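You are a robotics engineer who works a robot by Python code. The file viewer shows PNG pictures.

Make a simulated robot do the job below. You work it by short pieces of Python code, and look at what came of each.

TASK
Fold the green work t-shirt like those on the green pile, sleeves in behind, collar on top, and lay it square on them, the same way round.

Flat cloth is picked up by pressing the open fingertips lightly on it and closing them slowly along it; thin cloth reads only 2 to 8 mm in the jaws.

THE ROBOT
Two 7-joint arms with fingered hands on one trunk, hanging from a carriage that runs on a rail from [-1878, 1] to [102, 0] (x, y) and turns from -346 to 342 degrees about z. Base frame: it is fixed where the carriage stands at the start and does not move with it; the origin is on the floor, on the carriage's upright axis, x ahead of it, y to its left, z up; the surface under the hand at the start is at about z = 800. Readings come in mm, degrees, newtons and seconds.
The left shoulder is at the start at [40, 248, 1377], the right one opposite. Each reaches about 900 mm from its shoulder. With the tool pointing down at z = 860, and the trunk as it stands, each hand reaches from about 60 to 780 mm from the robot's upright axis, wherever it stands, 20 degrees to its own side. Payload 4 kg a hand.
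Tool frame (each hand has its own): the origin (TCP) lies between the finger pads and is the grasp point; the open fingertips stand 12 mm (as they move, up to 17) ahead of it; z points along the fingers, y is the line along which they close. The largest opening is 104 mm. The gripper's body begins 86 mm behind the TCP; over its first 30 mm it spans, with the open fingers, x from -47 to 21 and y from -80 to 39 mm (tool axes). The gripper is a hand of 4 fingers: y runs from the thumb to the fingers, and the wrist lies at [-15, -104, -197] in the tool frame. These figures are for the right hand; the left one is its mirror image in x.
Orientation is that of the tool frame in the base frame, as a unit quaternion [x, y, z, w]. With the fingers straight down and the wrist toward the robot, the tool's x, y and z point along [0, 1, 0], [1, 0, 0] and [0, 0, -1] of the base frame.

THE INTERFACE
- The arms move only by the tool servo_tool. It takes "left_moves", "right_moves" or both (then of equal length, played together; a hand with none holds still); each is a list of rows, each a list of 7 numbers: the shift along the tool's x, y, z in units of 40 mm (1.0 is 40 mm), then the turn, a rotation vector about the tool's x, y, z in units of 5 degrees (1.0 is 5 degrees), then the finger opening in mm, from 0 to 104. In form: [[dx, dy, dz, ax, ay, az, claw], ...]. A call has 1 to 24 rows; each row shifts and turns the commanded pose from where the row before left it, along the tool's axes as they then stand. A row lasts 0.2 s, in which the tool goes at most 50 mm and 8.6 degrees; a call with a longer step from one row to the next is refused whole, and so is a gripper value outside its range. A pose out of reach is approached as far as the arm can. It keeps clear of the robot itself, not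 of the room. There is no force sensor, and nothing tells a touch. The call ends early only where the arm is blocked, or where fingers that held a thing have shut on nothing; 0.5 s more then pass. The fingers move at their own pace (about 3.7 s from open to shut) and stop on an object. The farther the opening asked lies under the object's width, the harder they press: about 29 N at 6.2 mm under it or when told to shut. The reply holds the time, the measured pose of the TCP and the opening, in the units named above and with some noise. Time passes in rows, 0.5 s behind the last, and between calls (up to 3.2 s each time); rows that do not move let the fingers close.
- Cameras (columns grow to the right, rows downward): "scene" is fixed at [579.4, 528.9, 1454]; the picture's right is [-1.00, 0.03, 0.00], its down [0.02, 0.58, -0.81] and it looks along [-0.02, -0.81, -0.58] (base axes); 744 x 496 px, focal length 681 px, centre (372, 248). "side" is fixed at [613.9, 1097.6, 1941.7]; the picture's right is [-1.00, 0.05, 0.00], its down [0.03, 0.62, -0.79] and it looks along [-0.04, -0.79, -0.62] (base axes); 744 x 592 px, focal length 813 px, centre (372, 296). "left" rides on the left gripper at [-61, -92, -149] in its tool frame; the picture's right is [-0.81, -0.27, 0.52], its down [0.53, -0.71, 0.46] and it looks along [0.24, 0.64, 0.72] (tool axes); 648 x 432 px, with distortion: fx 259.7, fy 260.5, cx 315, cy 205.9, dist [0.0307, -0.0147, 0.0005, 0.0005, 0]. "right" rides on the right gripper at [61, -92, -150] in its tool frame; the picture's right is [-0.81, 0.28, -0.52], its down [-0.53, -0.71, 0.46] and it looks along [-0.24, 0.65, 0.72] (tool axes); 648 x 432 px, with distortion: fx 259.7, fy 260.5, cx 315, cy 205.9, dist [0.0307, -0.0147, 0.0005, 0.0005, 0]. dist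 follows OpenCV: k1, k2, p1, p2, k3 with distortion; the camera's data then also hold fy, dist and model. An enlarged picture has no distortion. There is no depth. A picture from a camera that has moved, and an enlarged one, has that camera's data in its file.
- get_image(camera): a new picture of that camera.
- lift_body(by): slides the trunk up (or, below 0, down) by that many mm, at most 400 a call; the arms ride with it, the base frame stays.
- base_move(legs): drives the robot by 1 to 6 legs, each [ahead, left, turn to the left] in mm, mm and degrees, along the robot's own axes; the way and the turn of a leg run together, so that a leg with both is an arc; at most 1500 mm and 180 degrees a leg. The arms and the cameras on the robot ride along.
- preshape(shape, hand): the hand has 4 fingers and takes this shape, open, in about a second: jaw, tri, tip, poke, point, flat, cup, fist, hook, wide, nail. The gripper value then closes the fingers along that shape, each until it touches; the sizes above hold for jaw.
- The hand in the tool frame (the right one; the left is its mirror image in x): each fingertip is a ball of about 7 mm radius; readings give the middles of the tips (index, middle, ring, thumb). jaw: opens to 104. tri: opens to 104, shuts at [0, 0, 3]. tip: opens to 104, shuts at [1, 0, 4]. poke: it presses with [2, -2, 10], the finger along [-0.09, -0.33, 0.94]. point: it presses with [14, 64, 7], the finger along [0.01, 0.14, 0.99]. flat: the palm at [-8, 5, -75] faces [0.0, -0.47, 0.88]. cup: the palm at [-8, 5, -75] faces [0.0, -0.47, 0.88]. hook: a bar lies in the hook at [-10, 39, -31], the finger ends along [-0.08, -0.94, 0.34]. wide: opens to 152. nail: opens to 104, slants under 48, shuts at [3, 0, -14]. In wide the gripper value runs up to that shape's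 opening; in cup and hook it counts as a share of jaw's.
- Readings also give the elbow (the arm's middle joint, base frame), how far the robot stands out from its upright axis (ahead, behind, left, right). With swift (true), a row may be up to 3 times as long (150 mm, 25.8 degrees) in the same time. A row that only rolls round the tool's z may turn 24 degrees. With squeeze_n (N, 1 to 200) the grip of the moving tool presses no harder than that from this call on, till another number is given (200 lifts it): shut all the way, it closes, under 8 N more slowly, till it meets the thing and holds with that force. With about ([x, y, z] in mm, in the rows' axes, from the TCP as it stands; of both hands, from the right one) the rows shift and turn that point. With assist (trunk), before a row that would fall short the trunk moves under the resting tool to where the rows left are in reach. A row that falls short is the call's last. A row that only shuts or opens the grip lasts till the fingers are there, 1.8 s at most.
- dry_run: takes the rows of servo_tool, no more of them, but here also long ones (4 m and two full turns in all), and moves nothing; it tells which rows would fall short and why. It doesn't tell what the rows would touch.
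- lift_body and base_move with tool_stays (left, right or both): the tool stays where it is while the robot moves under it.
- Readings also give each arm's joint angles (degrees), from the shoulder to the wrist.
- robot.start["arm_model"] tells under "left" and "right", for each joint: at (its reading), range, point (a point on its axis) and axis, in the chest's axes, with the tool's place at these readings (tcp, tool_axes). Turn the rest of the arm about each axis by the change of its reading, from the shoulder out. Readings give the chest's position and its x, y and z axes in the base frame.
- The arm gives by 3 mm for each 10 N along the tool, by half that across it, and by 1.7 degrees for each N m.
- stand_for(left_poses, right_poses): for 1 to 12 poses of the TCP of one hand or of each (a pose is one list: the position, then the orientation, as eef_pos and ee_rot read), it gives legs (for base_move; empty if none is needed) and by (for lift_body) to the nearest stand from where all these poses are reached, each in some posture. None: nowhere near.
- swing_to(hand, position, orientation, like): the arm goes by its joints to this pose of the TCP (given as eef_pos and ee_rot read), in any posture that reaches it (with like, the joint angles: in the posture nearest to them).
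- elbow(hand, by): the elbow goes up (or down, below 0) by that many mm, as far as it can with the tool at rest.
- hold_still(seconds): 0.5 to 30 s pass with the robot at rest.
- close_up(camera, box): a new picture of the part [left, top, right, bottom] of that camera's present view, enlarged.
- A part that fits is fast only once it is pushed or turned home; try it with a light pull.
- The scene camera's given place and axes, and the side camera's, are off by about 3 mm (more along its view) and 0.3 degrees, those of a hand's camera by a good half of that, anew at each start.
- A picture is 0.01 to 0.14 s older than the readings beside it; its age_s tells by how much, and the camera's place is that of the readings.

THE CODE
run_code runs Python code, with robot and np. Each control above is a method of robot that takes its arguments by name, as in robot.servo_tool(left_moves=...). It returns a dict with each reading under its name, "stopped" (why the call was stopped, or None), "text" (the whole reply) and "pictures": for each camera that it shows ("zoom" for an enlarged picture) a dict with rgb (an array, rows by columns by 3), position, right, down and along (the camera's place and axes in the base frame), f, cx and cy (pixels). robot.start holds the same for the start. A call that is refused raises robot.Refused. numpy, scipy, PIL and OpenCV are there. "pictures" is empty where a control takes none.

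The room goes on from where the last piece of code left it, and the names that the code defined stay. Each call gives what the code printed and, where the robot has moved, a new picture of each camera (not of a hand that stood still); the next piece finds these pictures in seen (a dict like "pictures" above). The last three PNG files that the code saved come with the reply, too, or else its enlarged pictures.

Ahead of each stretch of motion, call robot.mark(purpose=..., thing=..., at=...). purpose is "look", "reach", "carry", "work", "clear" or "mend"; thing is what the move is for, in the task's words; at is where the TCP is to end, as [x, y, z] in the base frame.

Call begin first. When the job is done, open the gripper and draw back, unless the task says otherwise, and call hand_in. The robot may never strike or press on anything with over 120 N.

Request:
begin()

```text
The code runs in /workdir/runs/start0.
time: 0.0
left_eef_pos: [509.0, 168.5, 1035.8]
left_ee_rot: [0.706, 0.708, 0.002, -0.002]
left_width: 103.6
left_shape: jaw
left_fingertips: [[-6.4, 57.9, 2.3], [11.3, 58.6, 4.4], [27.8, 59.7, 0.1], [-0.6, -58.2, 1.2]]
left_joint angles: [11.8, 19.2, -22.1, 118.9, 6.4, -88.3, 28.0]
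left_elbow: [131.1, 344.0, 1078.8]
right_eef_pos: [406.1, -222.4, 1109.2]
right_ee_rot: [0.71, 0.705, 0.0, 0.0]
right_width: 103.6
right_shape: jaw
right_fingertips: [[6.4, 58.5, 3.0], [-10.7, 58.9, 4.3], [-27.7, 58.7, 0.1], [-0.5, -58.7, 1.4]]
right_joint angles: [-0.6, 20.2, -7.4, 143.6, 11.2, -102.7, 21.2]
right_elbow: [66.9, -355.8, 1070.9]
trunk travel left (down, up): [-499.0, 264.0]
robot x, y, heading: [-4.2, -0.3, -0.1]
stands out: [580.0, 90.0, 410.0, 420.0]
chest position: [0.1, -0.1, 1377.0]
chest axes: [[1.0, 0.0, 0.0], [0.0, 1.0, 0.0], [0.0, 0.0, 1.0]]
at 0 s; pictures: scene, right, left, side
```

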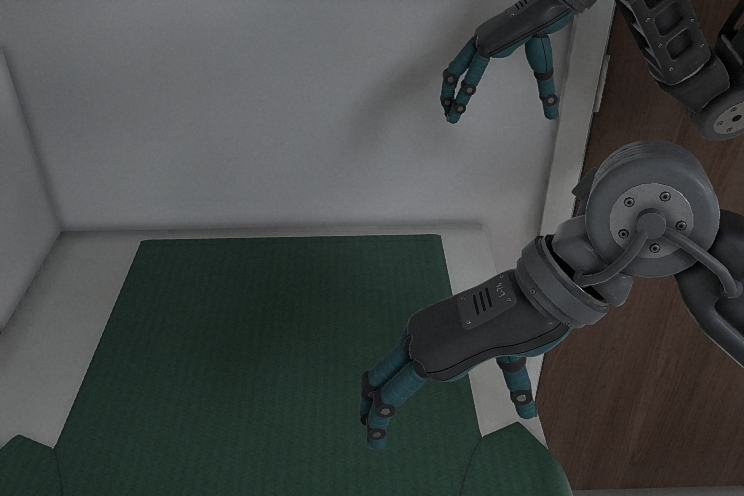

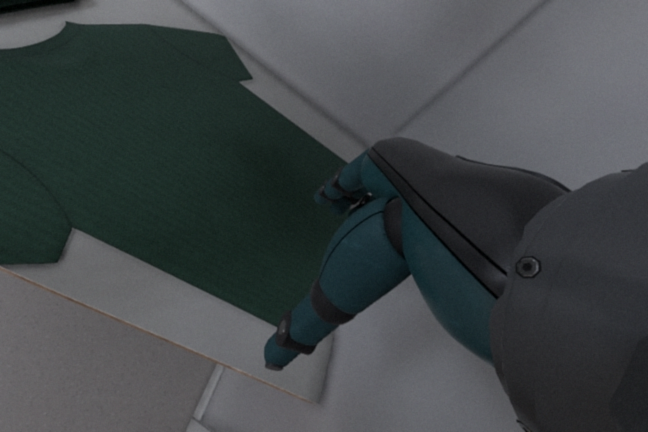

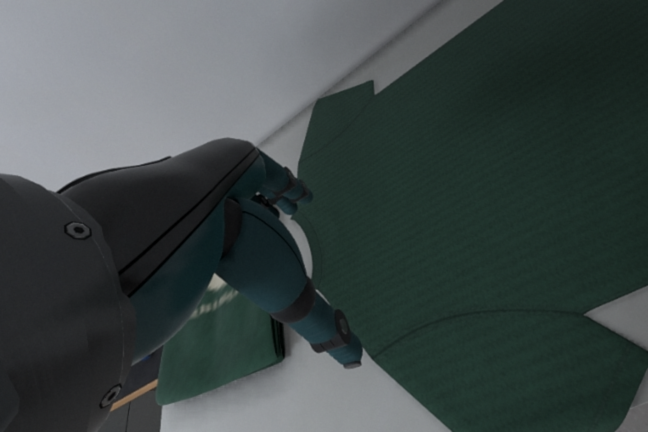

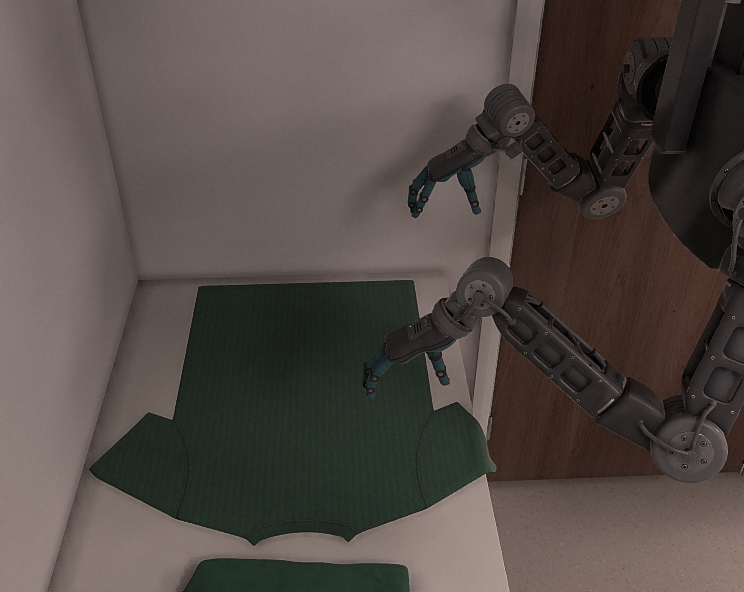

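```python
import json
print(robot.start.keys())
for k,v in robot.start.items():
    if k not in ('pictures','text'): print(k, v)
for c,p in robot.start['pictures'].items():
    print(c,{k:(v if k!='rgb' else v.shape) for k,v in p.items()})
from PIL import Image
for c,p in robot.start['pictures'].items():
    im=Image.fromarray(p['rgb']); im.save(f'/workdir/runs/start0/s_{c}.png')
a=robot.close_up(camera='side',box=[150,460,500,592])
b=robot.close_up(camera='left',box=[130,250,330,432])
```

```text
dict_keys(['stopped', 'text', 'time', 'left_eef_pos', 'left_ee_rot', 'left_width', 'left_shape', 'left_fingertips', 'left_joint angles', 'left_elbow', 'right_eef_pos', 'right_ee_rot', 'right_width', 'right_shape', 'right_fingertips', 'right_joint angles', 'right_elbow', 'trunk travel left (down, up)', 'robot x, y, heading', 'stands out', 'chest position', 'chest axes', 'pictures', 'arm_model'])
stopped None
time 0.0
left_eef_pos [509.0, 168.5, 1035.8]
left_ee_rot [0.706, 0.708, 0.002, -0.002]
left_width 103.6
left_shape jaw
left_fingertips [[-6.4, 57.9, 2.3], [11.3, 58.6, 4.4], [27.8, 59.7, 0.1], [-0.6, -58.2, 1.2]]
left_joint angles [11.8, 19.2, -22.1, 118.9, 6.4, -88.3, 28.0]
left_elbow [131.1, 344.0, 1078.8]
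right_eef_pos [406.1, -222.4, 1109.2]
right_ee_rot [0.71, 0.705, 0.0, 0.0]
right_width 103.6
right_shape jaw
right_fingertips [[6.4, 58.5, 3.0], [-10.7, 58.9, 4.3], [-27.7, 58.7, 0.1], [-0.5, -58.7, 1.4]]
right_joint angles [-0.6, 20.2, -7.4, 143.6, 11.2, -102.7, 21.2]
right_elbow [66.9, -355.8, 1070.9]
trunk travel left (down, up) [-499.0, 264.0]
robot x, y, heading [-4.2, -0.3, -0.1]
stands out [580.0, 90.0, 410.0, 420.0]
chest position [0.1, -0.1, 1377.0]
chest axes [[1.0, 0.0, 0.0], [0.0, 1.0, 0.0], [0.0, 0.0, 1.0]]
arm_model {'left': {'at': [11.78, 19.17, -22.1, 118.86, 6.36, -88.33, 27.95], 'range': [[-66.0, 170.0], [-23.0, 147.0], [-147.0, 147.0], [2.0, 144.0], [-164.0, 164.0], [-115.0, 115.0], [-172.0, 172.0]], 'point': [[40.0, 176.5, 0.0], [40.0, 248.3, 0.0], [58.8, 280.2, -90.0], [131.2, 343.9, -297.9], [231.7, 294.6, -264.9], [404.6, 182.4, -143.9], [437.7, 182.6, -187.8]], 'axis': [[0.0, -1.0, 0.0], [0.9789, 0.0, 0.2042], [-0.1929, -0.3283, 0.9247], [-0.3061, -0.8752, -0.3746], [-0.7234, 0.4696, -0.5061], [-0.3727, -0.8827, -0.2863], [-0.6021, -0.0047, 0.7984]], 'slides': [False, False, False, False, False, False, False], 'tcp': [509.1, 168.5, -341.2], 'tool_axes': [[-0.0017, 1.0, 0.0046], [1.0, 0.0017, 0.0003], [0.0003, 0.0046, -1.0]]}, 'right': {'at': [-0.58, 20.16, -7.42, 143.59, 11.16, -102.7, 21.25], 'range': [[-66.0, 170.0], [-23.0, 147.0], [-147.0, 147.0], [2.0, 144.0], [-164.0, 164.0], [-115.0, 115.0], [-172.0, 172.0]], 'point': [[40.0, -176.5, 0.0], [40.0, -248.3, 0.0], [39.1, -281.8, -91.3], [67.4, -356.4, -306.2], [158.8, -320.4, -243.4], [301.2, -236.9, -70.6], [334.4, -237.1, -114.5]], 'axis': [[0.0, -1.0, 0.0], [-0.9999, 0.0, 0.0101], [-0.0095, -0.3447, -0.9387], [0.1326, -0.9308, 0.3405], [0.5959, 0.3494, 0.7231], [0.2834, -0.934, 0.2177], [0.602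, -0.0035, -0.7985]], 'slides': [False, False, False, False, False, False, False], 'tcp': [405.8, -222.5, -267.8], 'tool_axes': [[0.0064, 1.0, 0.0004], [1.0, -0.0064, 0.0002], [0.0002, 0.0004, -1.0]]}}
scene {'position': array([ 579.4,  528.9, 1454. ]), 'right': array([-0.9996,  0.0286,  0.    ]), 'down': array([ 0.0167,  0.5843, -0.8114]), 'along': array([-0.0232, -0.811 , -0.5845]), 'f': 681.4, 'cx': 372.0, 'cy': 248.0, 'age_s': 0.033, 'rgb': (496, 744, 3)}
right {'position': array([ 313.9, -160.3, 1258.5]), 'right': array([ 0.2684, -0.8126,  0.5174]), 'down': array([-0.7163, -0.5275, -0.4568]), 'along': array([ 0.6442, -0.2481, -0.7236]), 'f': 259.7, 'cx': 315.0, 'cy': 205.9, 'fy': 260.5, 'dist': array([ 0.0307, -0.0147,  0.0005,  0.0005,  0.    ]), 'model': 'radial', 'age_s': 0.025, 'rgb': (432, 648, 3)}
left {'position': array([ 416.9,  106.8, 1184.3]), 'right': array([-0.2733, -0.8083, -0.5214]), 'down': array([-0.713 ,  0.5341, -0.4543]), 'along': array([ 0.6457,  0.2477, -0.7223]), 'f': 259.7, 'cx': 315.0, 'cy': 205.9, 'fy': 260.5, 'dist': array([ 0.0307, -0.0147,  0.0005,  0.0005,  0.    ]), 'model': 'radial', 'age_s': 0.025, 'rgb': (432, 648, 3)}
side {'position': array([ 613.9, 1097.6, 1941.7]), 'right': array([-0.9988,  0.0494,  0.    ]), 'down': array([ 0.0305,  0.6165, -0.7868]), 'along': array([-0.0389, -0.7858, -0.6173]), 'f': 813.3, 'cx': 372.0, 'cy': 296.0, 'age_s': 0.04, 'rgb': (592, 744, 3)}
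at 0 s; pictures: s_right.png, s_left.png, s_side.png
```

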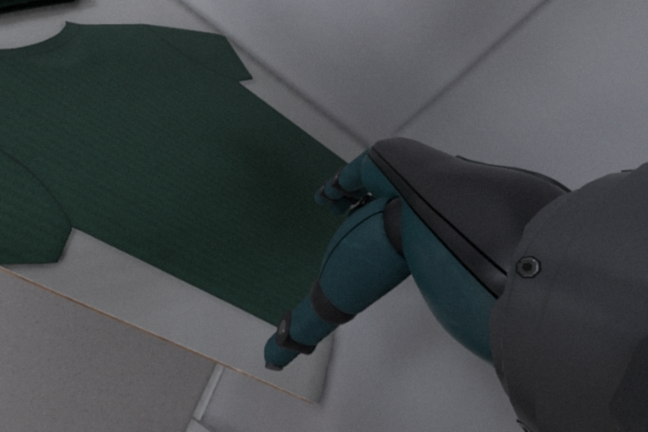

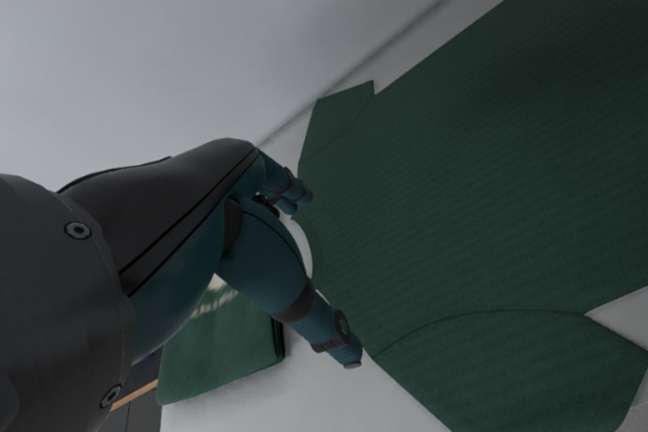

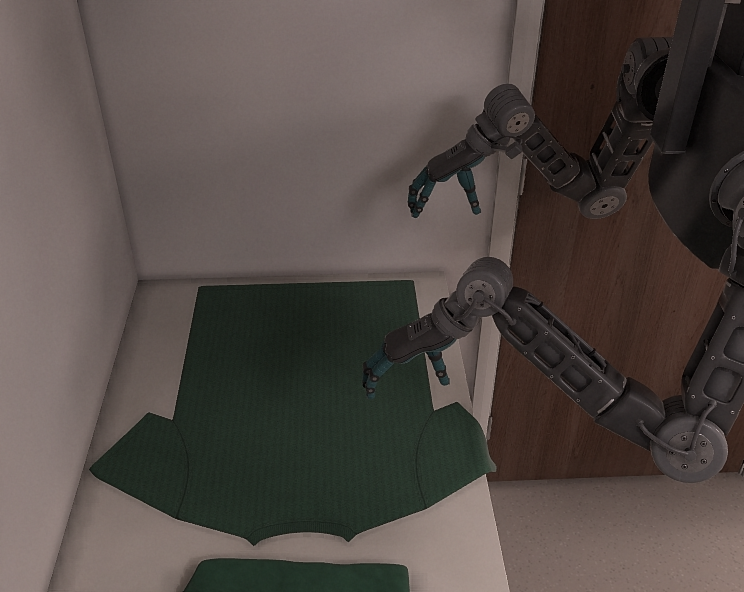

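```python
import cv2, os
from scipy.spatial.transform import Rotation as Rot
def proj(p,P):
    P=np.asarray(P,float); d=P-np.asarray(p['position'])
    x=d@np.asarray(p['right']); y=d@np.asarray(p['down']); z=d@np.asarray(p['along'])
    x=x/z;y=y/z
    fy=p.get('fy',p['f'])
    if p.get('dist') is not None:
        k1,k2,p1,p2,k3=p['dist']; r2=x*x+y*y
        rr=1+k1*r2+k2*r2**2+k3*r2**3
        xd=x*rr+2*p1*x*y+p2*(r2+2*x*x); yd=y*rr+p1*(r2+2*y*y)+2*p2*x*y
        bad=r2>3.2
        x=np.where(bad,1e3,xd);y=yd
    u=p['f']*x+p['cx']; v=fy*y+p['cy']
    u=np.where(z>0,u,-1e4)
    return np.stack([u,v],-1)
def ray(p,u,v):
    fy=p.get('fy',p['f'])
    if p.get('dist') is not None:
        K=np.array([[p['f'],0,p['cx']],[0,fy,p['cy']],[0,0,1.]])
        x,y=cv2.undistortPoints(np.array([[[u,v]]],float),K,np.array(p['dist'],float))[0,0]
    else: x=(u-p['cx'])/p['f']; y=(v-p['cy'])/fy
    d=x*np.asarray(p['right'])+y*np.asarray(p['down'])+np.asarray(p['along'])
    return d/np.linalg.norm(d)
def onz(p,u,v,z=800):
    d=ray(p,u,v); o=np.asarray(p['position']); return o+d*(z-o[2])/d[2]
def tri(*obs):
    A=np.zeros((3,3));b=np.zeros(3)
    for p,u,v in obs:
        d=ray(p,u,v);M=np.eye(3)-np.outer(d,d);A+=M;b+=M@np.asarray(p['position'])
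    X=np.linalg.solve(A,b)
    return X,[np.linalg.norm(np.cross(X-np.asarray(p['position']),ray(p,u,v))).round(1) for p,u,v in obs]
def ortho(p,z=800,xr=(250,1200),yr=(-550,900),s=0.7,gain=1.8,grid=True):
    # top view: up=+x, left=+y
    H=int((xr[1]-xr[0])*s);W=int((yr[1]-yr[0])*s)
    X=xr[1]-(np.arange(H)+.5)/s;Y=yr[1]-(np.arange(W)+.5)/s
    P=np.stack([np.repeat(X[:,None],W,1),np.repeat(Y[None],H,0),np.full((H,W),z)],-1)
    uv=proj(p,P).astype(np.float32)
    im=cv2.remap(p['rgb'],uv[...,0]-.5,uv[...,1]-.5,cv2.INTER_CUBIC)
    im=np.clip(255*(im/255.)**(1/gain),0,255).astype(np.uint8).copy()
    if grid:
        ov=im.copy()
        for x in range(int(np.ceil(xr[0]/100))*100,int(xr[1]),100):
            r=int((xr[1]-x)*s);cv2.line(ov,(0,r),(W,r),(255,255,0),1);cv2.putText(im,str(x),(2,r-2),0,.4,(255,255,0),1);cv2.putText(ov,str(x),(2,r-2),0,.4,(255,255,0),1)
        for y in range(int(np.ceil(yr[0]/100))*100,int(yr[1]),100):
            c=int((yr[1]-y)*s);cv2.line(ov,(c,0),(c,H),(255,255,0),1);cv2.putText(im,str(y),(c+2,12),0,.4,(255,255,0),1);cv2.putText(ov,str(y),(c+2,12),0,.4,(255,255,0),1)
        im=cv2.addWeighted(im,.75,ov,.25,0)
    return im
def save(im,n): Image.fromarray(im).save(n+'.png')
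def bright(im,g=1.8): return np.clip(255*(im/255.)**(1/g),0,255).astype(np.uint8)
S=robot.start['pictures']
save(ortho(S['side']),'o1');save(ortho(S['left']),'o2');save(ortho(S['right']),'o3')
```

```text
at 0 s; pictures: o1.png, o2.png, o3.png
```

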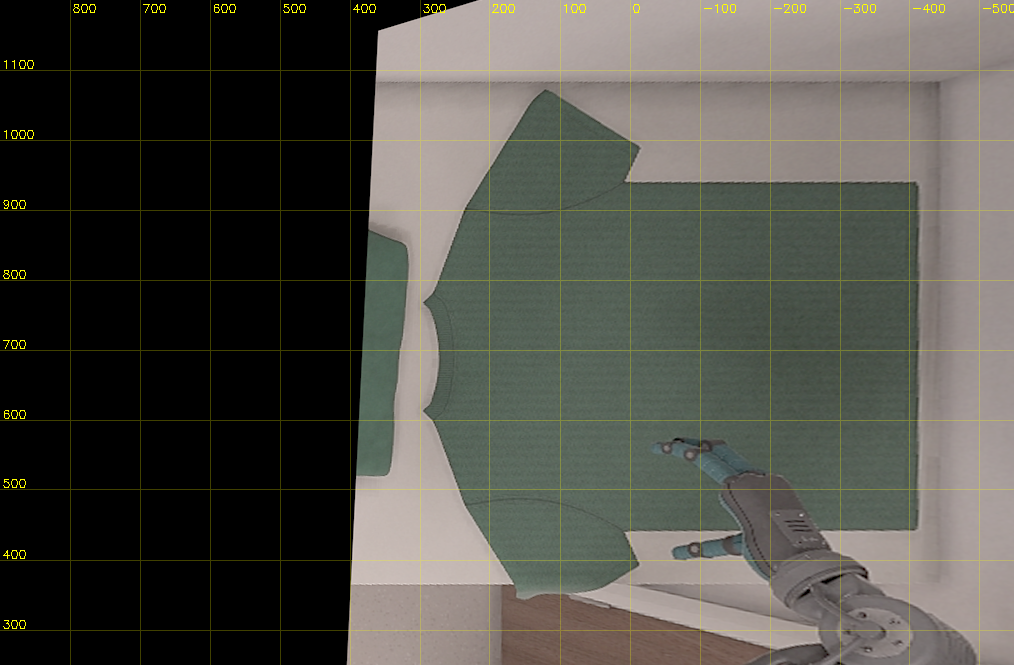

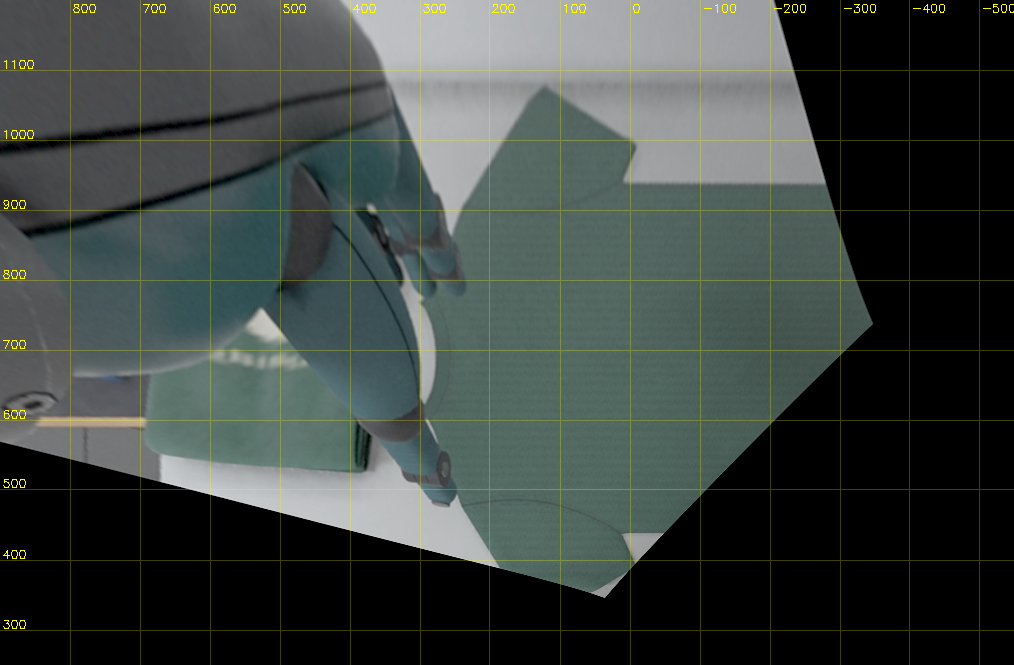

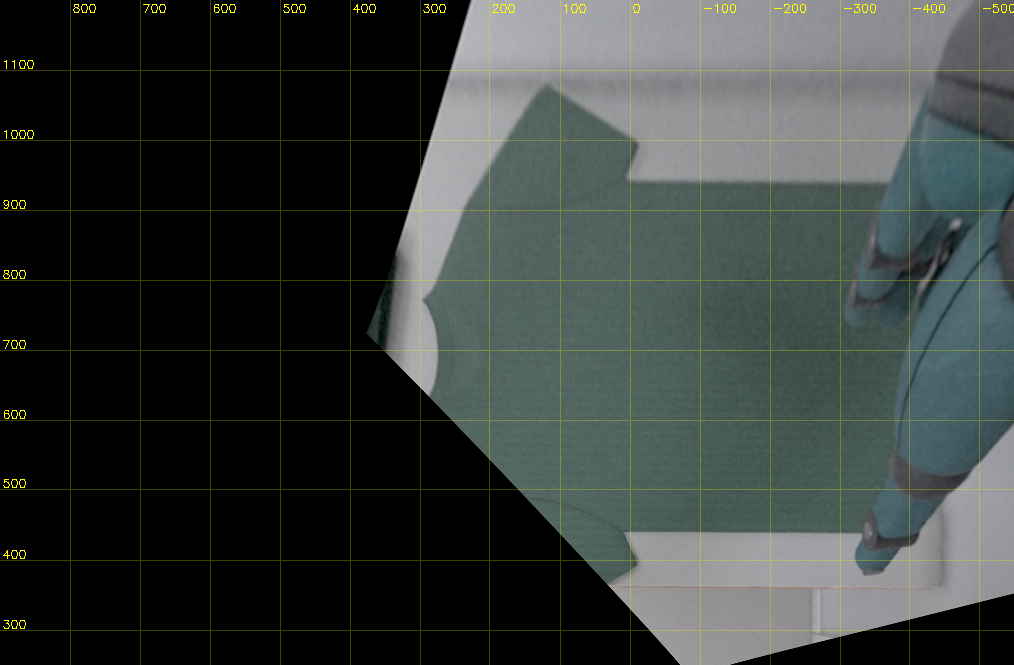

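```python
a=robot.close_up(camera='side',box=[160,500,440,592])['pictures']['zoom']
b=robot.close_up(camera='left',box=[100,250,330,432])['pictures']['zoom']
c=robot.close_up(camera='right',box=[0,0,120,80])['pictures']['zoom']
save(bright(a['rgb']),'z1');save(bright(b['rgb']),'z2');save(bright(c['rgb']),'z3')
print({k:v for k,v in b.items() if k!='rgb'})
```

```text
{'position': array([ 416.9,  106.8, 1184.3]), 'right': array([-0.2733, -0.8083, -0.5214]), 'down': array([-0.713 ,  0.5341, -0.4543]), 'along': array([ 0.6457,  0.2477, -0.7223]), 'f': 633.8, 'cx': 564.6, 'cy': -105.8, 'age_s': 0.025}
at 0 s; pictures: z1.png, z2.png, z3.png
```

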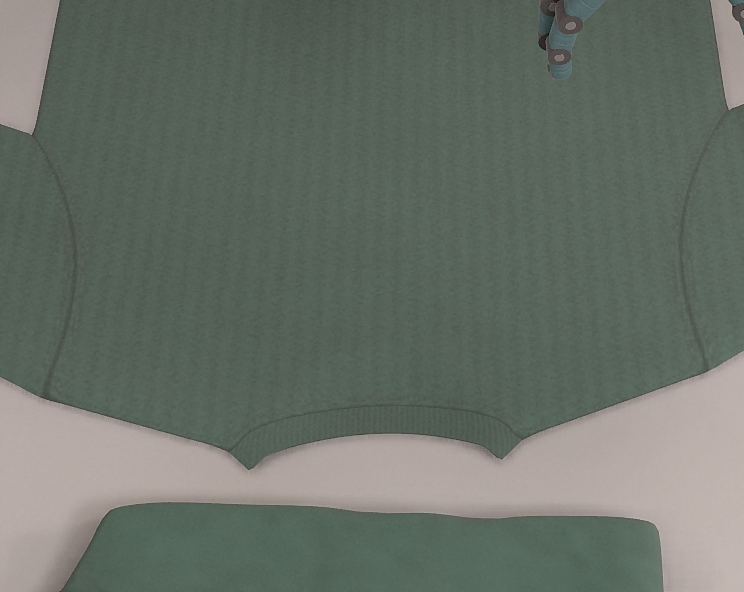

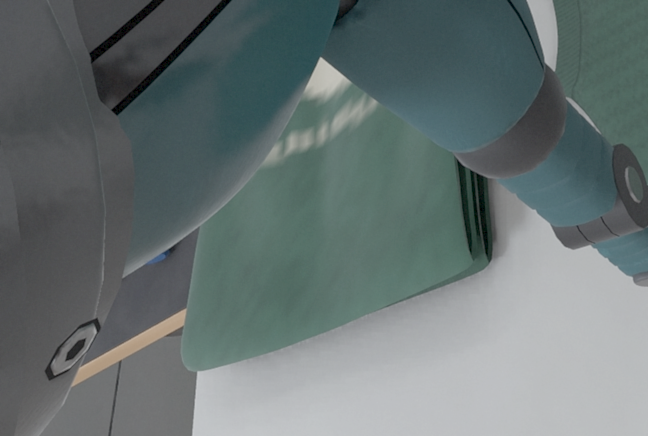

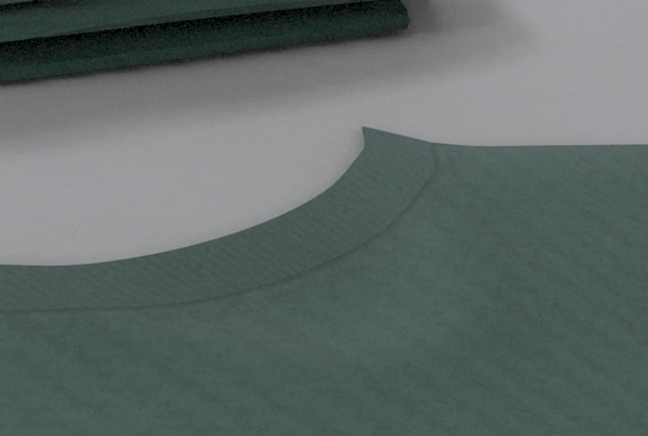

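```python
sd,sc,lf,rt=S['side'],S['scene'],S['left'],S['right']
print('far armpit',tri((sd,173,420),(sc,54,449),(lf,374.5,95),(rt,241,81)))
print('near armpit',tri((sd,434,411),(sc,482,437),(lf,584,315),(rt,73,228)))
print('far cuff low',tri((sd,149,412.5),(sc,19,434),(lf,373,80),(rt,253,78)))
print('hem near',tri((sd,414,280.5),(sc,441,234.5)))
print('hem far',tri((sd,198.5,286.5),(sc,141,240.5)))
for n,(u,v) in dict(hem_near=(414,280.5),hem_far=(198.5,286.5),tipfar=(89.5,469),colF=(254,546),colN=(350,542),shF=(178,518),shN=(426,508),corner=(138,280)).items(): print(n,onz(sd,u,v,801).round(0))
print('door bottom',onz(sd,520,480,0),onz(sd,650,476,0),onz(sd,740,473,0), onz(sc,600,489,0),onz(sc,740,486,0))
print('wall/floor',onz(rt,217,364,0),onz(rt,193,420,0))
r=robot.dry_run(right_moves=[[-3,1,6,0,0,0,50]]); print(r['text']); print(r.keys())
a=robot.close_up(camera='side',box=[400,200,620,500])['pictures']['zoom']
b=robot.close_up(camera='scene',box=[400,170,580,290])['pictures']['zoom']
c=robot.close_up(camera='right',box=[150,290,360,432])['pictures']['zoom']
save(bright(a['rgb']),'z1');save(bright(b['rgb']),'z2');save(bright(c['rgb']),'z3')
```

```text
far armpit (array([940.60741543,   7.22491035, 800.6906881 ]), [np.float64(1.5), np.float64(5.5), np.float64(3.5), np.float64(8.7)])
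near armpit (array([437.66399284,   9.72251399, 800.64802429]), [np.float64(2.8), np.float64(3.4), np.float64(2.5), np.float64(2.2)])
far cuff low (array([986.52382671, -10.94141591, 803.63741635]), [np.float64(0.5), np.float64(3.7), np.float64(2.4), np.float64(4.3)])
hem near (array([ 449.30188178, -331.76831184,  857.95336041]), [np.float64(1.1), np.float64(1.1)])
hem far (array([ 942.80172962, -423.44684792,  790.94752914]), [np.float64(0.3), np.float64(0.3)])
hem_near [ 441. -408.  801.]
hem_far [ 940. -410.  801.]
tipfar [1071.  121.  801.]
colF [767. 296. 801.]
colN [610. 296. 801.]
shF [899. 235. 801.]
shN [479. 235. 801.]
corner [1084. -442.  801.]
door bottom [  92.02445226 -458.42241896    0.        ] [-302.58119192 -454.09685811    0.        ] [-578.39664216 -451.94658624    0.        ] [  -7.49445627 -463.43604777    0.        ] [-354.10079046 -461.98598466    0.        ]
wall/floor [ 435.03157949 -436.31780041    0.        ] [ 257.9761787  -442.25705721    0.        ]
every row is in reach
right fingertips at the last pose, as now bent (base frame): [[503.0, -337.0, 866.0], [504.0, -354.0, 865.0], [504.0, -371.0, 869.0], [386.0, -342.0, 867.0]]
dict_keys(['stopped', 'text', 'every row is in reach', 'right fingertips at the last pose, as now bent (base frame)', 'pictures'])
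at 0 s; pictures: scene, side, z1.png, z2.png, z3.png
```

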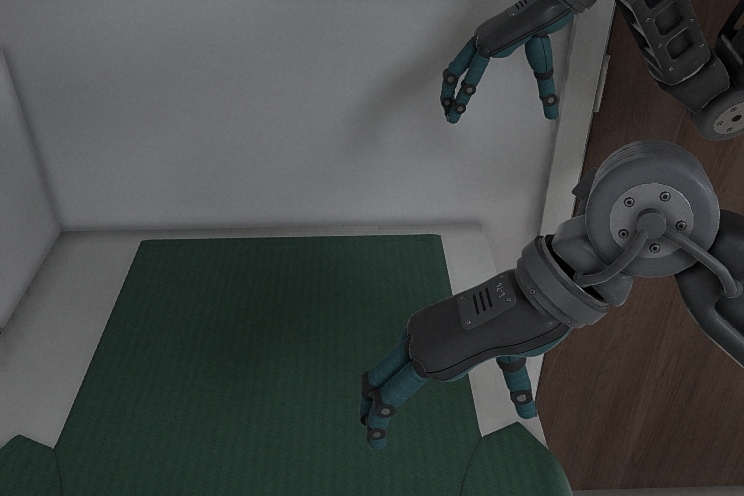

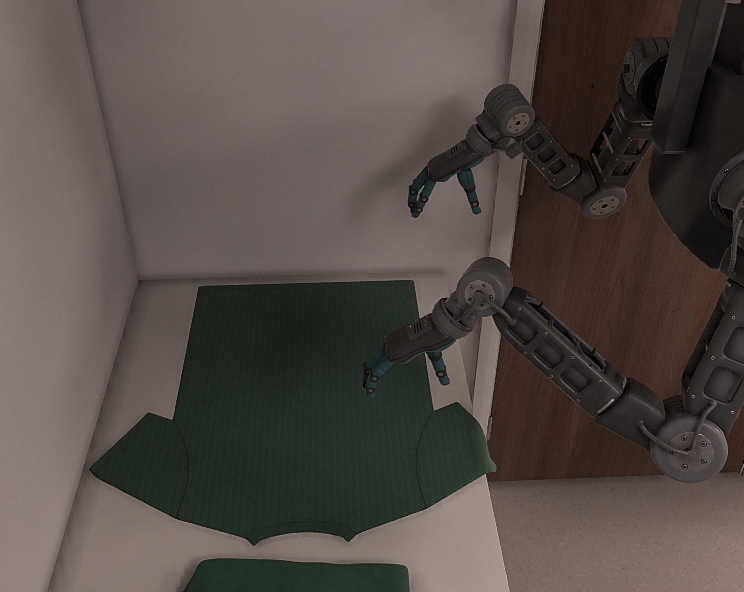

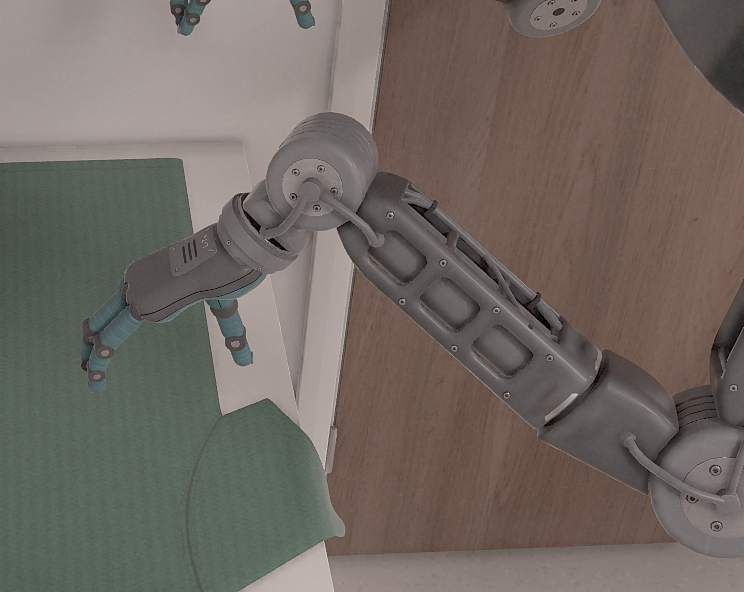

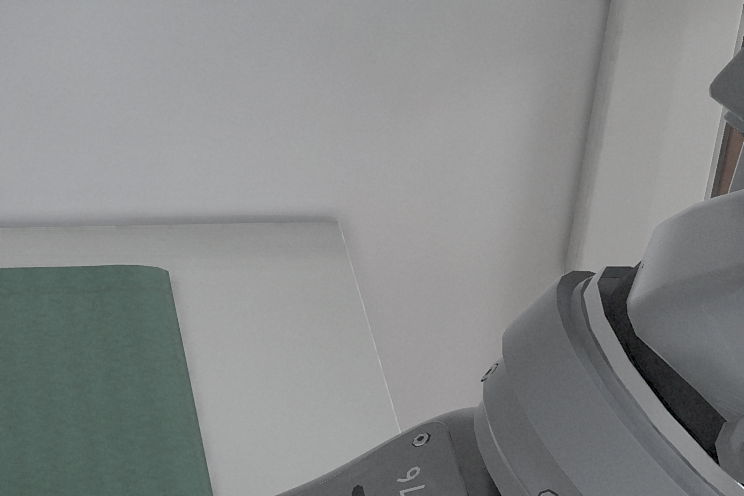

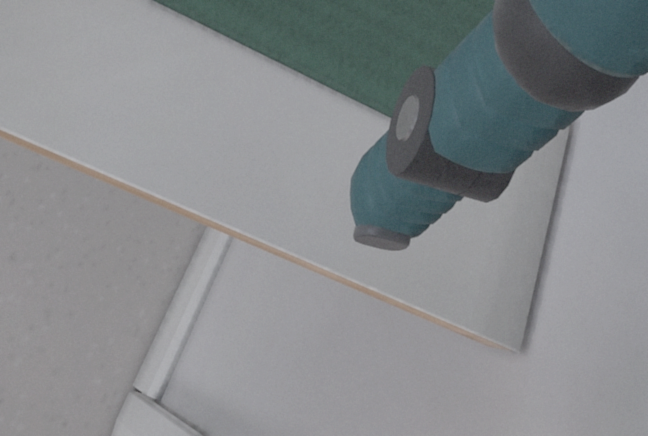

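```python
AM=robot.start['arm_model']
from scipy.optimize import least_squares
def fk(h,q,full=False):
    m=AM[h]; R=np.eye(3); t=np.zeros(3); pts=[]
    for i in range(7):
        p=np.array(m['point'][i]); a=np.array(m['axis'][i]); a=a/np.linalg.norm(a)
        pts.append(R@p+t)
        Ri=Rot.from_rotvec(a*np.radians(q[i]-m['at'][i])).as_matrix()
        t=R@(p-Ri@p)+t; R=R@Ri
    T=np.array(m['tool_axes']).T
    return R@np.array(m['tcp'])+t, R@T, pts
def Rz(d): return Rot.from_euler('z',d,degrees=True).as_matrix()
R0=np.array([[0,1,0],[1,0,0],[0,0,-1.]]).T
def ori(yaw=0,pitch=0,roll=0):
    # pitch>0: fingers point toward tool +y (forward); roll>0: about tool y, fingers point toward tool +x
    return Rz(yaw)@R0@Rot.from_euler('x',-pitch,degrees=True).as_matrix()@Rot.from_euler('y',roll,degrees=True).as_matrix()
def ik(h,P,R,st,q0=None,abd=20,w=0.02):
    # st=(x,heading,chest z)
    C=Rz(st[1]); c=np.array([st[0],0,st[2]])
    Pl=C.T@(np.array(P,float)-c); Rl=C.T@R
    rg=np.array(AM[h]['range']); q0=np.array(AM[h]['at'] if q0 is None else q0,float)
    q0=np.clip(q0,rg[:,0]+2.1,rg[:,1]-2.1)
    def f(q):
        p,r,_=fk(h,q)
        return np.r_[p-Pl,Rot.from_matrix(r@Rl.T).as_rotvec()*300,(q[1]-abd)*w]
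    s=least_squares(f,q0,bounds=(rg[:,0]+2,rg[:,1]-2))
    p,r,pts=fk(h,s.x)
    return dict(q=s.x.round(0),err=round(float(np.linalg.norm(s.fun[:6])),1),elbow=(C@pts[3]+c).round(0),wrist=(C@pts[5]+c).round(0))
for h in ['left']:
    ds=[]
    for e in [2,5,10,20,30,40,60]:
        q=list(AM[h]['at']);q[3]=e;p,r,pts=fk(h,q);ds.append((e,round(np.linalg.norm(pts[5]-pts[1]))))
    print(ds, r.T@(pts[5]-p))
print(ori(0,20,0)[:,2],ori(0,0,20)[:,2])
for st in [(0,0,1377),(100,0,1377),(100,0,1200),(100,-15,1100)]:
    print(st)
    for h,P,R in [('left',(390,110,815),ori(0)),('left',(722,110,825),ori(0)),('right',(470,-380,815),ori(-25)),('right',(645,-380,825),ori(-25))]:
        print(' ',h,P,ik(h,P,R,st))
```

```text
[(2, 677), (5, 678), (10, 679), (20, 676), (30, 669), (40, 656), (60, 616)] [  14.98523 -104.41718 -197.26741]
[ 0.34202014  0.         -0.93969262] [ 0.          0.34202014 -0.93969262]
(0, 0, 1377)
  left (390, 110, 815) {'q': array([-10.,  20., -37., 106., -17., -59.,  48.]), 'err': 0.0, 'elbow': array([  13.,  342., 1066.]), 'wrist': array([ 286.,  125., 1012.])}
  left (722, 110, 825) {'q': array([ 54.,  -7., -35.,  10.,   7., -28.,  29.]), 'err': 9.5, 'elbow': array([ 313.,  190., 1208.]), 'wrist': array([ 608.,  127., 1026.])}
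  right (470, -380, 815) {'q': array([ -9.,  20.,  -1.,  95.,  -1., -53.,  36.]), 'err': 0.0, 'elbow': array([  21., -359., 1071.]), 'wrist': array([ 369., -349., 1012.])}
  right (645, -380, 825) {'q': array([ 26.,  20., -17.,  57.,   4., -48.,  38.]), 'err': 0.0, 'elbow': array([ 203., -351., 1114.]), 'wrist': array([ 544., -349., 1022.])}
(100, 0, 1377)
  left (390, 110, 815) {'q': array([-27.,  20., -34., 116., -28., -55.,  50.]), 'err': 0.0, 'elbow': array([  19.,  343., 1090.]), 'wrist': array([ 286.,  125., 1012.])}
  left (722, 110, 825) {'q': array([ 44.,  20., -73.,  63.,  17., -48.,  62.]), 'err': 0.0, 'elbow': array([ 365.,  332., 1156.]), 'wrist': array([ 618.,  125., 1022.])}
  right (470, -380, 815) {'q': array([-28.,  20.,   3., 109.,  -3., -50.,  38.]), 'err': 0.0, 'elbow': array([  26., -361., 1093.]), 'wrist': array([ 369., -349., 1012.])}
  right (645, -380, 825) {'q': array([  5.,  20.,  -6.,  83.,   0., -54.,  35.]), 'err': 0.0, 'elbow': array([ 195., -356., 1075.]), 'wrist': array([ 544., -349., 1022.])}
(100, 0, 1200)
  left (390, 110, 815) {'q': array([-29.,  13., -33., 142., -26., -80.,  31.]), 'err': 11.2, 'elbow': array([  8., 303., 907.]), 'wrist': array([ 292.,  118., 1005.])}
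  left (722, 110, 825) {'q': array([ 37.,  20., -43.,  89.,  15., -75.,  41.]), 'err': 0.0, 'elbow': array([344., 339., 963.]), 'wrist': array([ 618.,  125., 1022.])}
  right (470, -380, 815) {'q': array([-27.,  20.,  14., 136.,   8., -78.,  29.]), 'err': 0.0, 'elbow': array([  30., -366.,  917.]), 'wrist': array([ 369., -349., 1012.])}
  right (645, -380, 825) {'q': array([  8.,  20.,   2., 107.,   4., -81.,  26.]), 'err': 0.0, 'elbow': array([ 212., -360.,  903.]), 'wrist': array([ 544., -349., 1022.])}
(100, -15, 1100)
  left (390, 110, 815) {'q': array([ 141.,  -15., -145.,  142.,   71.,  -47.,  161.]), 'err': 104.4, 'elbow': array([ 384.,   78., 1325.]), 'wrist': array([341.,  19., 979.])}
  left (722, 110, 825) {'q': array([ 23.,  20., -12., 111.,   8., -96.,  29.]), 'err': 0.0, 'elbow': array([374., 292., 830.]), 'wrist': array([ 618.,  125., 1022.])}
  right (470, -380, 815) {'q': array([  3.,  20.,  -3., 134.,   9., -99.,  23.]), 'err': 0.0, 'elbow': array([  90., -368.,  796.]), 'wrist': array([ 369., -349., 1012.])}
  right (645, -380, 825) {'q': array([ 33.,  20., -21.,  99.,  12., -91.,  31.]), 'err': 0.0, 'elbow': array([ 235., -398.,  858.]), 'wrist': array([ 544., -349., 1022.])}
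at 0 s; pictures: none, as the robot has not moved
```

```python
pa=robot.close_up(camera='side',box=[170,545,300,592])['pictures']['zoom']
pb=robot.close_up(camera='side',box=[310,520,434,592])['pictures']['zoom']
pl=robot.close_up(camera='left',box=[140,270,320,420])['pictures']['zoom']
pr=robot.close_up(camera='right',box=[0,0,108,72])['pictures']['zoom']
for z in (830,840):
    pass
o1=ortho(pl,z=835,xr=(480,760),yr=(330,700),s=2.2)
o2=ortho(S['side'],z=835,xr=(480,900),yr=(300,450),s=2.2)
save(o1,'o1');save(o2,'o2');save(bright(pr['rgb'],2.4),'z3')
```

```text
at 0 s; pictures: o1.png, o2.png, z3.png
```

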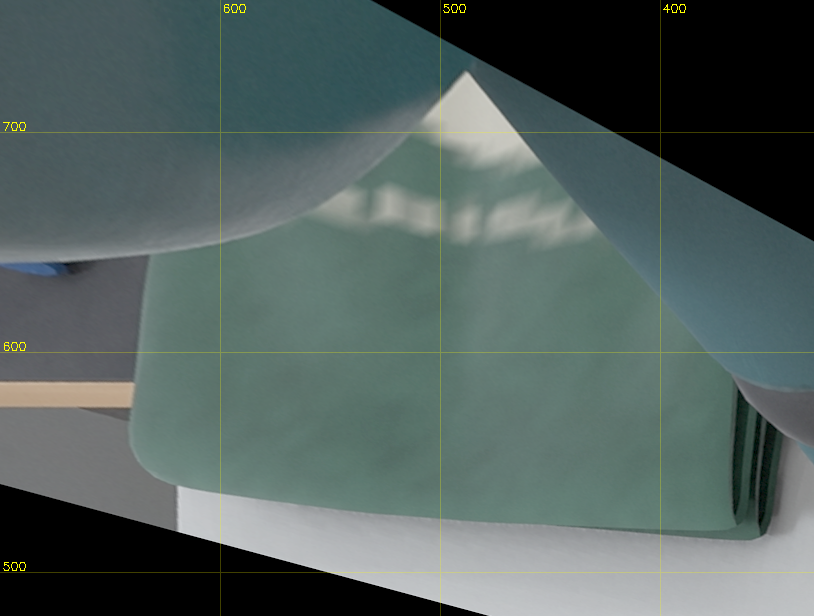

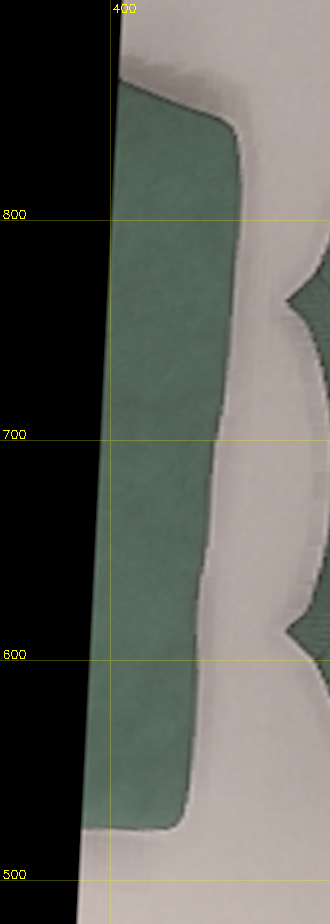

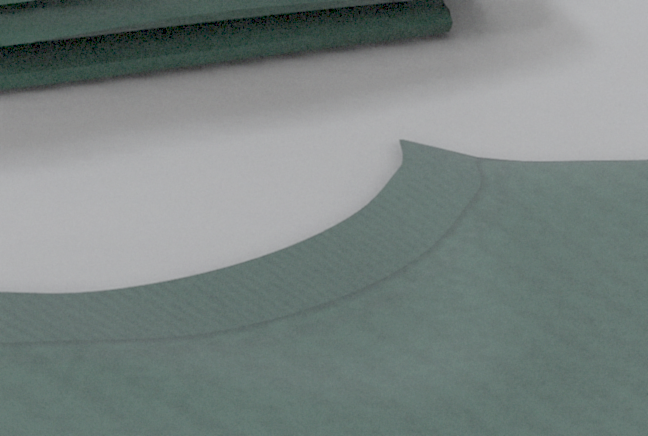

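```python
from scipy.spatial.transform import Slerp
from scipy.interpolate import PchipInterpolator
def ony(p,u,v,y):
    d=ray(p,u,v); o=np.asarray(p['position']); return (o+d*(y-o[1])/d[1]).round(0)
print('frame',ony(sd,517,0,-440),ony(sd,544,0,-440),ony(sc,575,20,-440),ony(sc,613,20,-440))
last=robot.start
CMD={h:[np.array(last[h+'_eef_pos'],float),Rot.from_quat(last[h+'_ee_rot']).as_matrix(),104.] for h in('left','right')}
def rows_from(h,poses):
    P,R,w=CMD[h]; out=[]
    for P2,R2,w2 in poses:
        d=R.T@(np.asarray(P2,float)-P)/40; a=np.degrees(Rot.from_matrix(R.T@R2).as_rotvec())/5
        out.append([*map(float,d),*map(float,a),float(np.clip(w2,0,104))]); P,R=np.asarray(P2,float),R2
    return out
def traj(h,wps,n,ease=True,ts=None,w=None,start=None):
    # wps: list of (P,R); smooth path from the commanded pose
    P0,R0_,w0=CMD[h] if start is None else start
    Ps=np.array([P0]+[np.asarray(p,float) for p,_ in wps]); Rs=Rot.from_matrix([R0_]+[r for _,r in wps])
    if ts is None:
        d=np.linalg.norm(np.diff(Ps,axis=0),axis=1)+1e-3+np.degrees((Rs[:-1].inv()*Rs[1:]).magnitude())*2
        ts=np.r_[0,np.cumsum(d)]/d.sum()
    else: ts=np.r_[0,ts]
    s=np.arange(1,n+1)/n
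    if ease: s=0.4*s+0.6*(0.5-0.5*np.cos(np.pi*s))
    s=np.clip(s,0,1)
    Pi=PchipInterpolator(ts,Ps)(s); Ri=Slerp(ts,Rs)(np.clip(s,0,ts[-1])).as_matrix()
    ws=np.full(n,w0 if w is None else w) if np.ndim(w)==0 else w
    return [(Pi[i],Ri[i],ws[i]) for i in range(n)]
def report(r):
    print('t',r['time'],'stopped',r['stopped'],'chest',r['chest position'],r['robot x, y, heading'],'out',r['stands out'])
    for h in('left','right'):
        R=Rot.from_quat(r[h+'_ee_rot']).as_matrix(); P=np.array(r[h+'_eef_pos'])
        print(h,P,'d',(P-CMD[h][0]).round(1),'dR',np.degrees(Rot.from_matrix(R@CMD[h][1].T).as_rotvec()).round(1),'w',r[h+'_width'],'elbow',r[h+'_elbow'],'q',r[h+'_joint angles'])
        print('   tips',r[h+'_fingertips'],'z',[round(float((P+R@np.array(t))[2]),1) for t in r[h+'_fingertips']])
def go(L=None,Rr=None,dry=False,quiet=False,**kw):
    global last
    a={}
    if L is not None: a['left_moves']=rows_from('left',L)
    if Rr is not None: a['right_moves']=rows_from('right',Rr)
    if dry:
        for k,v in a.items():
            v=np.array(v); print(k,'max step',(np.linalg.norm(v[:,:3],axis=1).max()*40).round(1),(np.linalg.norm(v[:,3:6],axis=1).max()*5).round(1))
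        r=robot.dry_run(**a); print(r['text']); return r
    r=robot.servo_tool(**a,**kw); last=r
    if L is not None: CMD['left']=[np.asarray(L[-1][0],float),L[-1][1],L[-1][2]]
    if Rr is not None: CMD['right']=[np.asarray(Rr[-1][0],float),Rr[-1][1],Rr[-1][2]]
    if not quiet: report(r)
    return r
def sync(r=None):
    r=r or last
    for h in('left','right'):
        CMD[h][0]=np.array(r[h+'_eef_pos'],float);CMD[h][1]=Rot.from_quat(r[h+'_ee_rot']).as_matrix()
RL1=ori(0,2,0); RR1=ori(-15,2,-12)
PL1=np.array([401,100,815.]); PR1=np.array([478,-381,815.])
for t in [(-15,-104,-197),(-47,39,-86),(-47,-80,-129),(-36,50,-30),(6,27,8),(-11,27,8),(-28,27,5),(0,-27,8)]: print(t,(PR1+RR1@np.array(t)).round(0))
print(ik('right',PR1,RR1,(0,0,1377)))
L=traj('left',[(PL1+[0,0,25],RL1)],12,w=46); Rr=traj('right',[(PR1+[0,0,25],RR1)],12,w=42)
go(L,Rr,dry=True)
```

```text
frame [ 264. -440. 1434.] [ 212. -440. 1433.] [ 262. -440. 1150.] [ 208. -440. 1150.]
(-15, -104, -197) [ 378. -327. 1007.]
(-47, 39, -86) [ 505. -417.  910.]
(-47, -80, -129) [ 391. -378.  948.]
(-36, 50, -30) [ 518. -422.  854.]
(6, 27, 8) [ 505. -384.  807.]
(-11, 27, 8) [ 501. -400.  810.]
(-28, 27, 5) [ 497. -415.  817.]
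(0, -27, 8) [ 452. -376.  806.]
{'q': array([ -7.,  20.,  -6.,  94., -10., -54.,  29.]), 'err': 0.0, 'elbow': array([  31., -356., 1070.]), 'wrist': array([ 377., -327., 1007.])}
left_moves max step 26.0 0.2
right_moves max step 35.6 2.1
every row is in reach
left fingertips at the last pose, as now bent (base frame): [[459.0, 94.0, 839.0], [460.0, 111.0, 838.0], [461.0, 128.0, 842.0], [342.0, 100.0, 836.0]]
right fingertips at the last pose, as now bent (base frame): [[536.0, -391.0, 838.0], [532.0, -407.0, 841.0], [528.0, -422.0, 848.0], [421.0, -366.0, 836.0]]
at 0 s; pictures: scene, side
```

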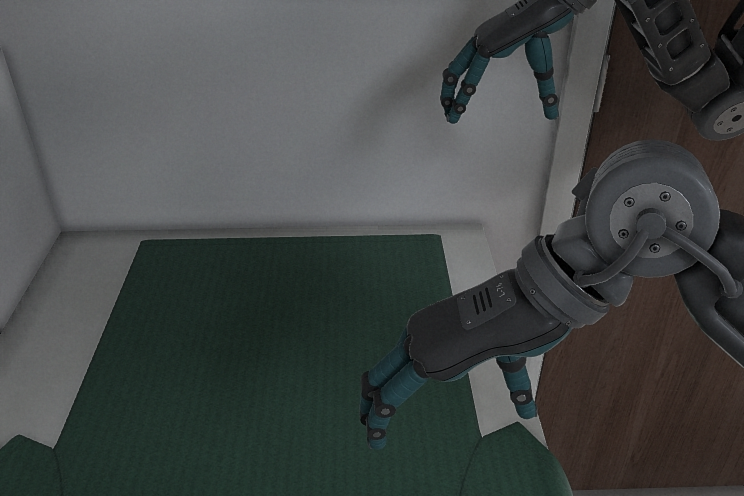

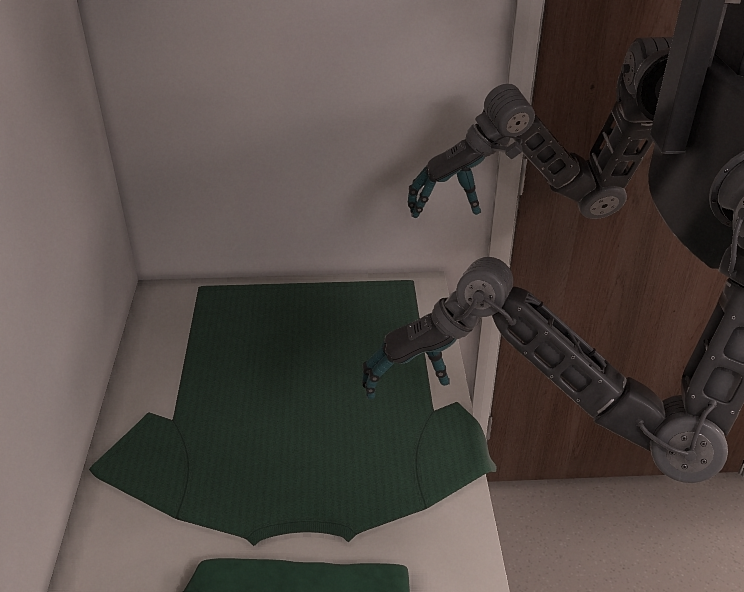

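```python
robot.mark(purpose='reach',thing='green work t-shirt (near sleeve and hem corner)',at=[401,100,815])
L=traj('left',[((425,115,900),RL1)],8,w=46); Rr=traj('right',[((458,-335,915),RR1)],8,w=42)
r=go(L,Rr)
```

```text
t 2.2 stopped None chest [0.1, -0.0, 1377.0] [-4.2, -0.3, -0.1] out [520.0, 90.0, 410.0, 430.0]
left [425.  114.7 899.7] d [ 0.  -0.3 -0.3] dR [-0.2 -0.  -0. ] w 46.0 elbow [28.0, 334.0, 1063.1] q [-7.0, 18.2, -31.8, 115.9, -12.0, -68.4, 39.1]
   tips [[-5.3, 30.5, 3.9], [11.0, 30.2, 2.8], [27.3, 30.6, 0.0], [-0.4, -30.6, 3.1]] z [896.9, 897.9, 900.7, 895.5]
right [ 458.2 -334.9  915. ] d [0.2 0.1 0. ] dR [0.2 0.1 0.4] w 42.6 elbow [16.2, -363.9, 1073.0] q [-10.2, 21.5, -7.2, 114.6, -8.7, -71.5, 28.2]
   tips [[6.2, 28.3, 4.0], [-10.9, 27.9, 4.1], [-27.1, 29.3, -0.5], [0.5, -29.3, 3.4]] z [910.7, 914.1, 922.0, 910.6]
at 2 s; pictures: scene, right, left, side
```

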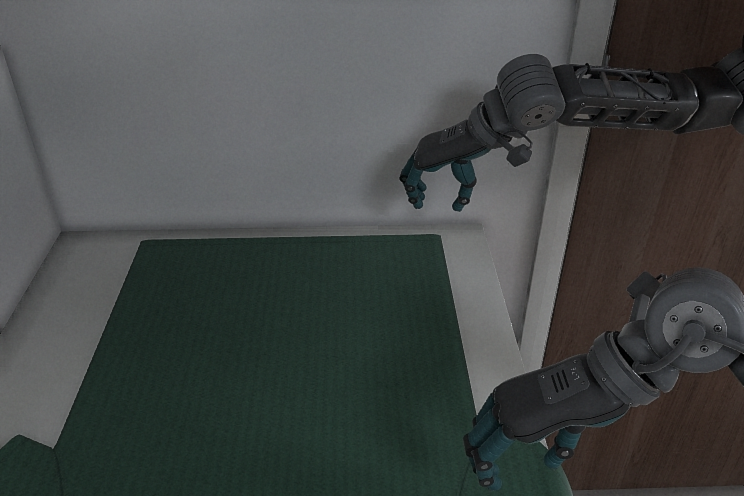

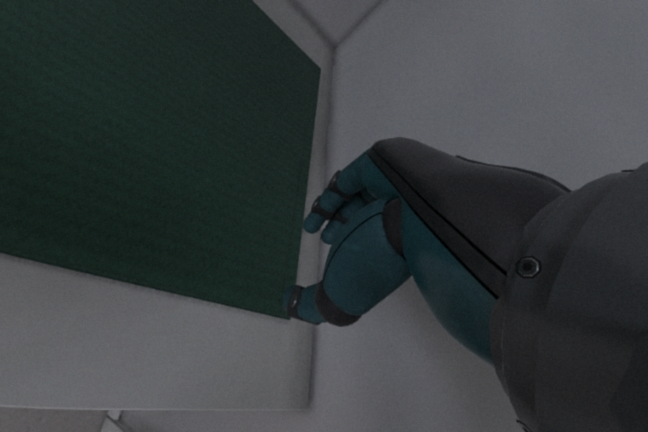

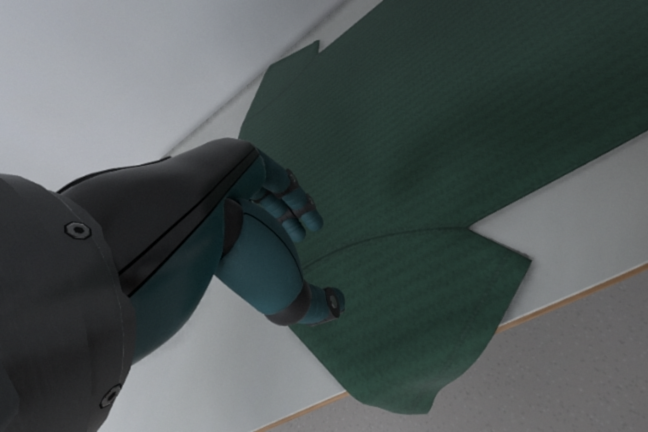

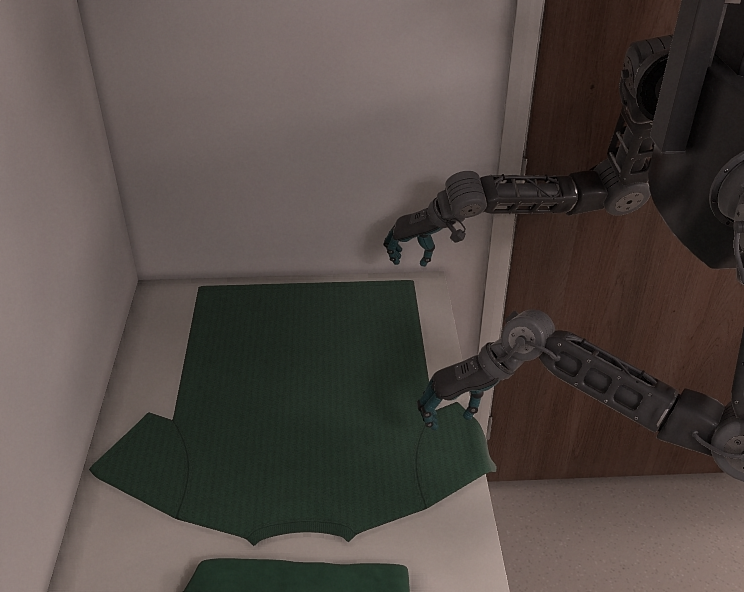

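```python
save(ortho(seen['right'],z=801,xr=(330,600),yr=(-480,-250),s=2.5),'o1')
save(ortho(seen['left'],z=801,xr=(280,560),yr=(-60,260),s=2.2),'o2')
print(tri((seen['right'],288,319),(seen['side'],414,280.5),(seen['scene'],441,234.5)))
print(tri((seen['left'],469,228),(sd,434,411),(sc,482,437)))
```

```text
(array([ 438.97502196, -404.05780787,  805.07559942]), [np.float64(1.5), np.float64(3.1), np.float64(2.3)])
(array([436.84905998,   9.17727466, 800.22897349]), [np.float64(1.2), np.float64(3.6), np.float64(2.7)])
at 2 s; pictures: o1.png, o2.png
```

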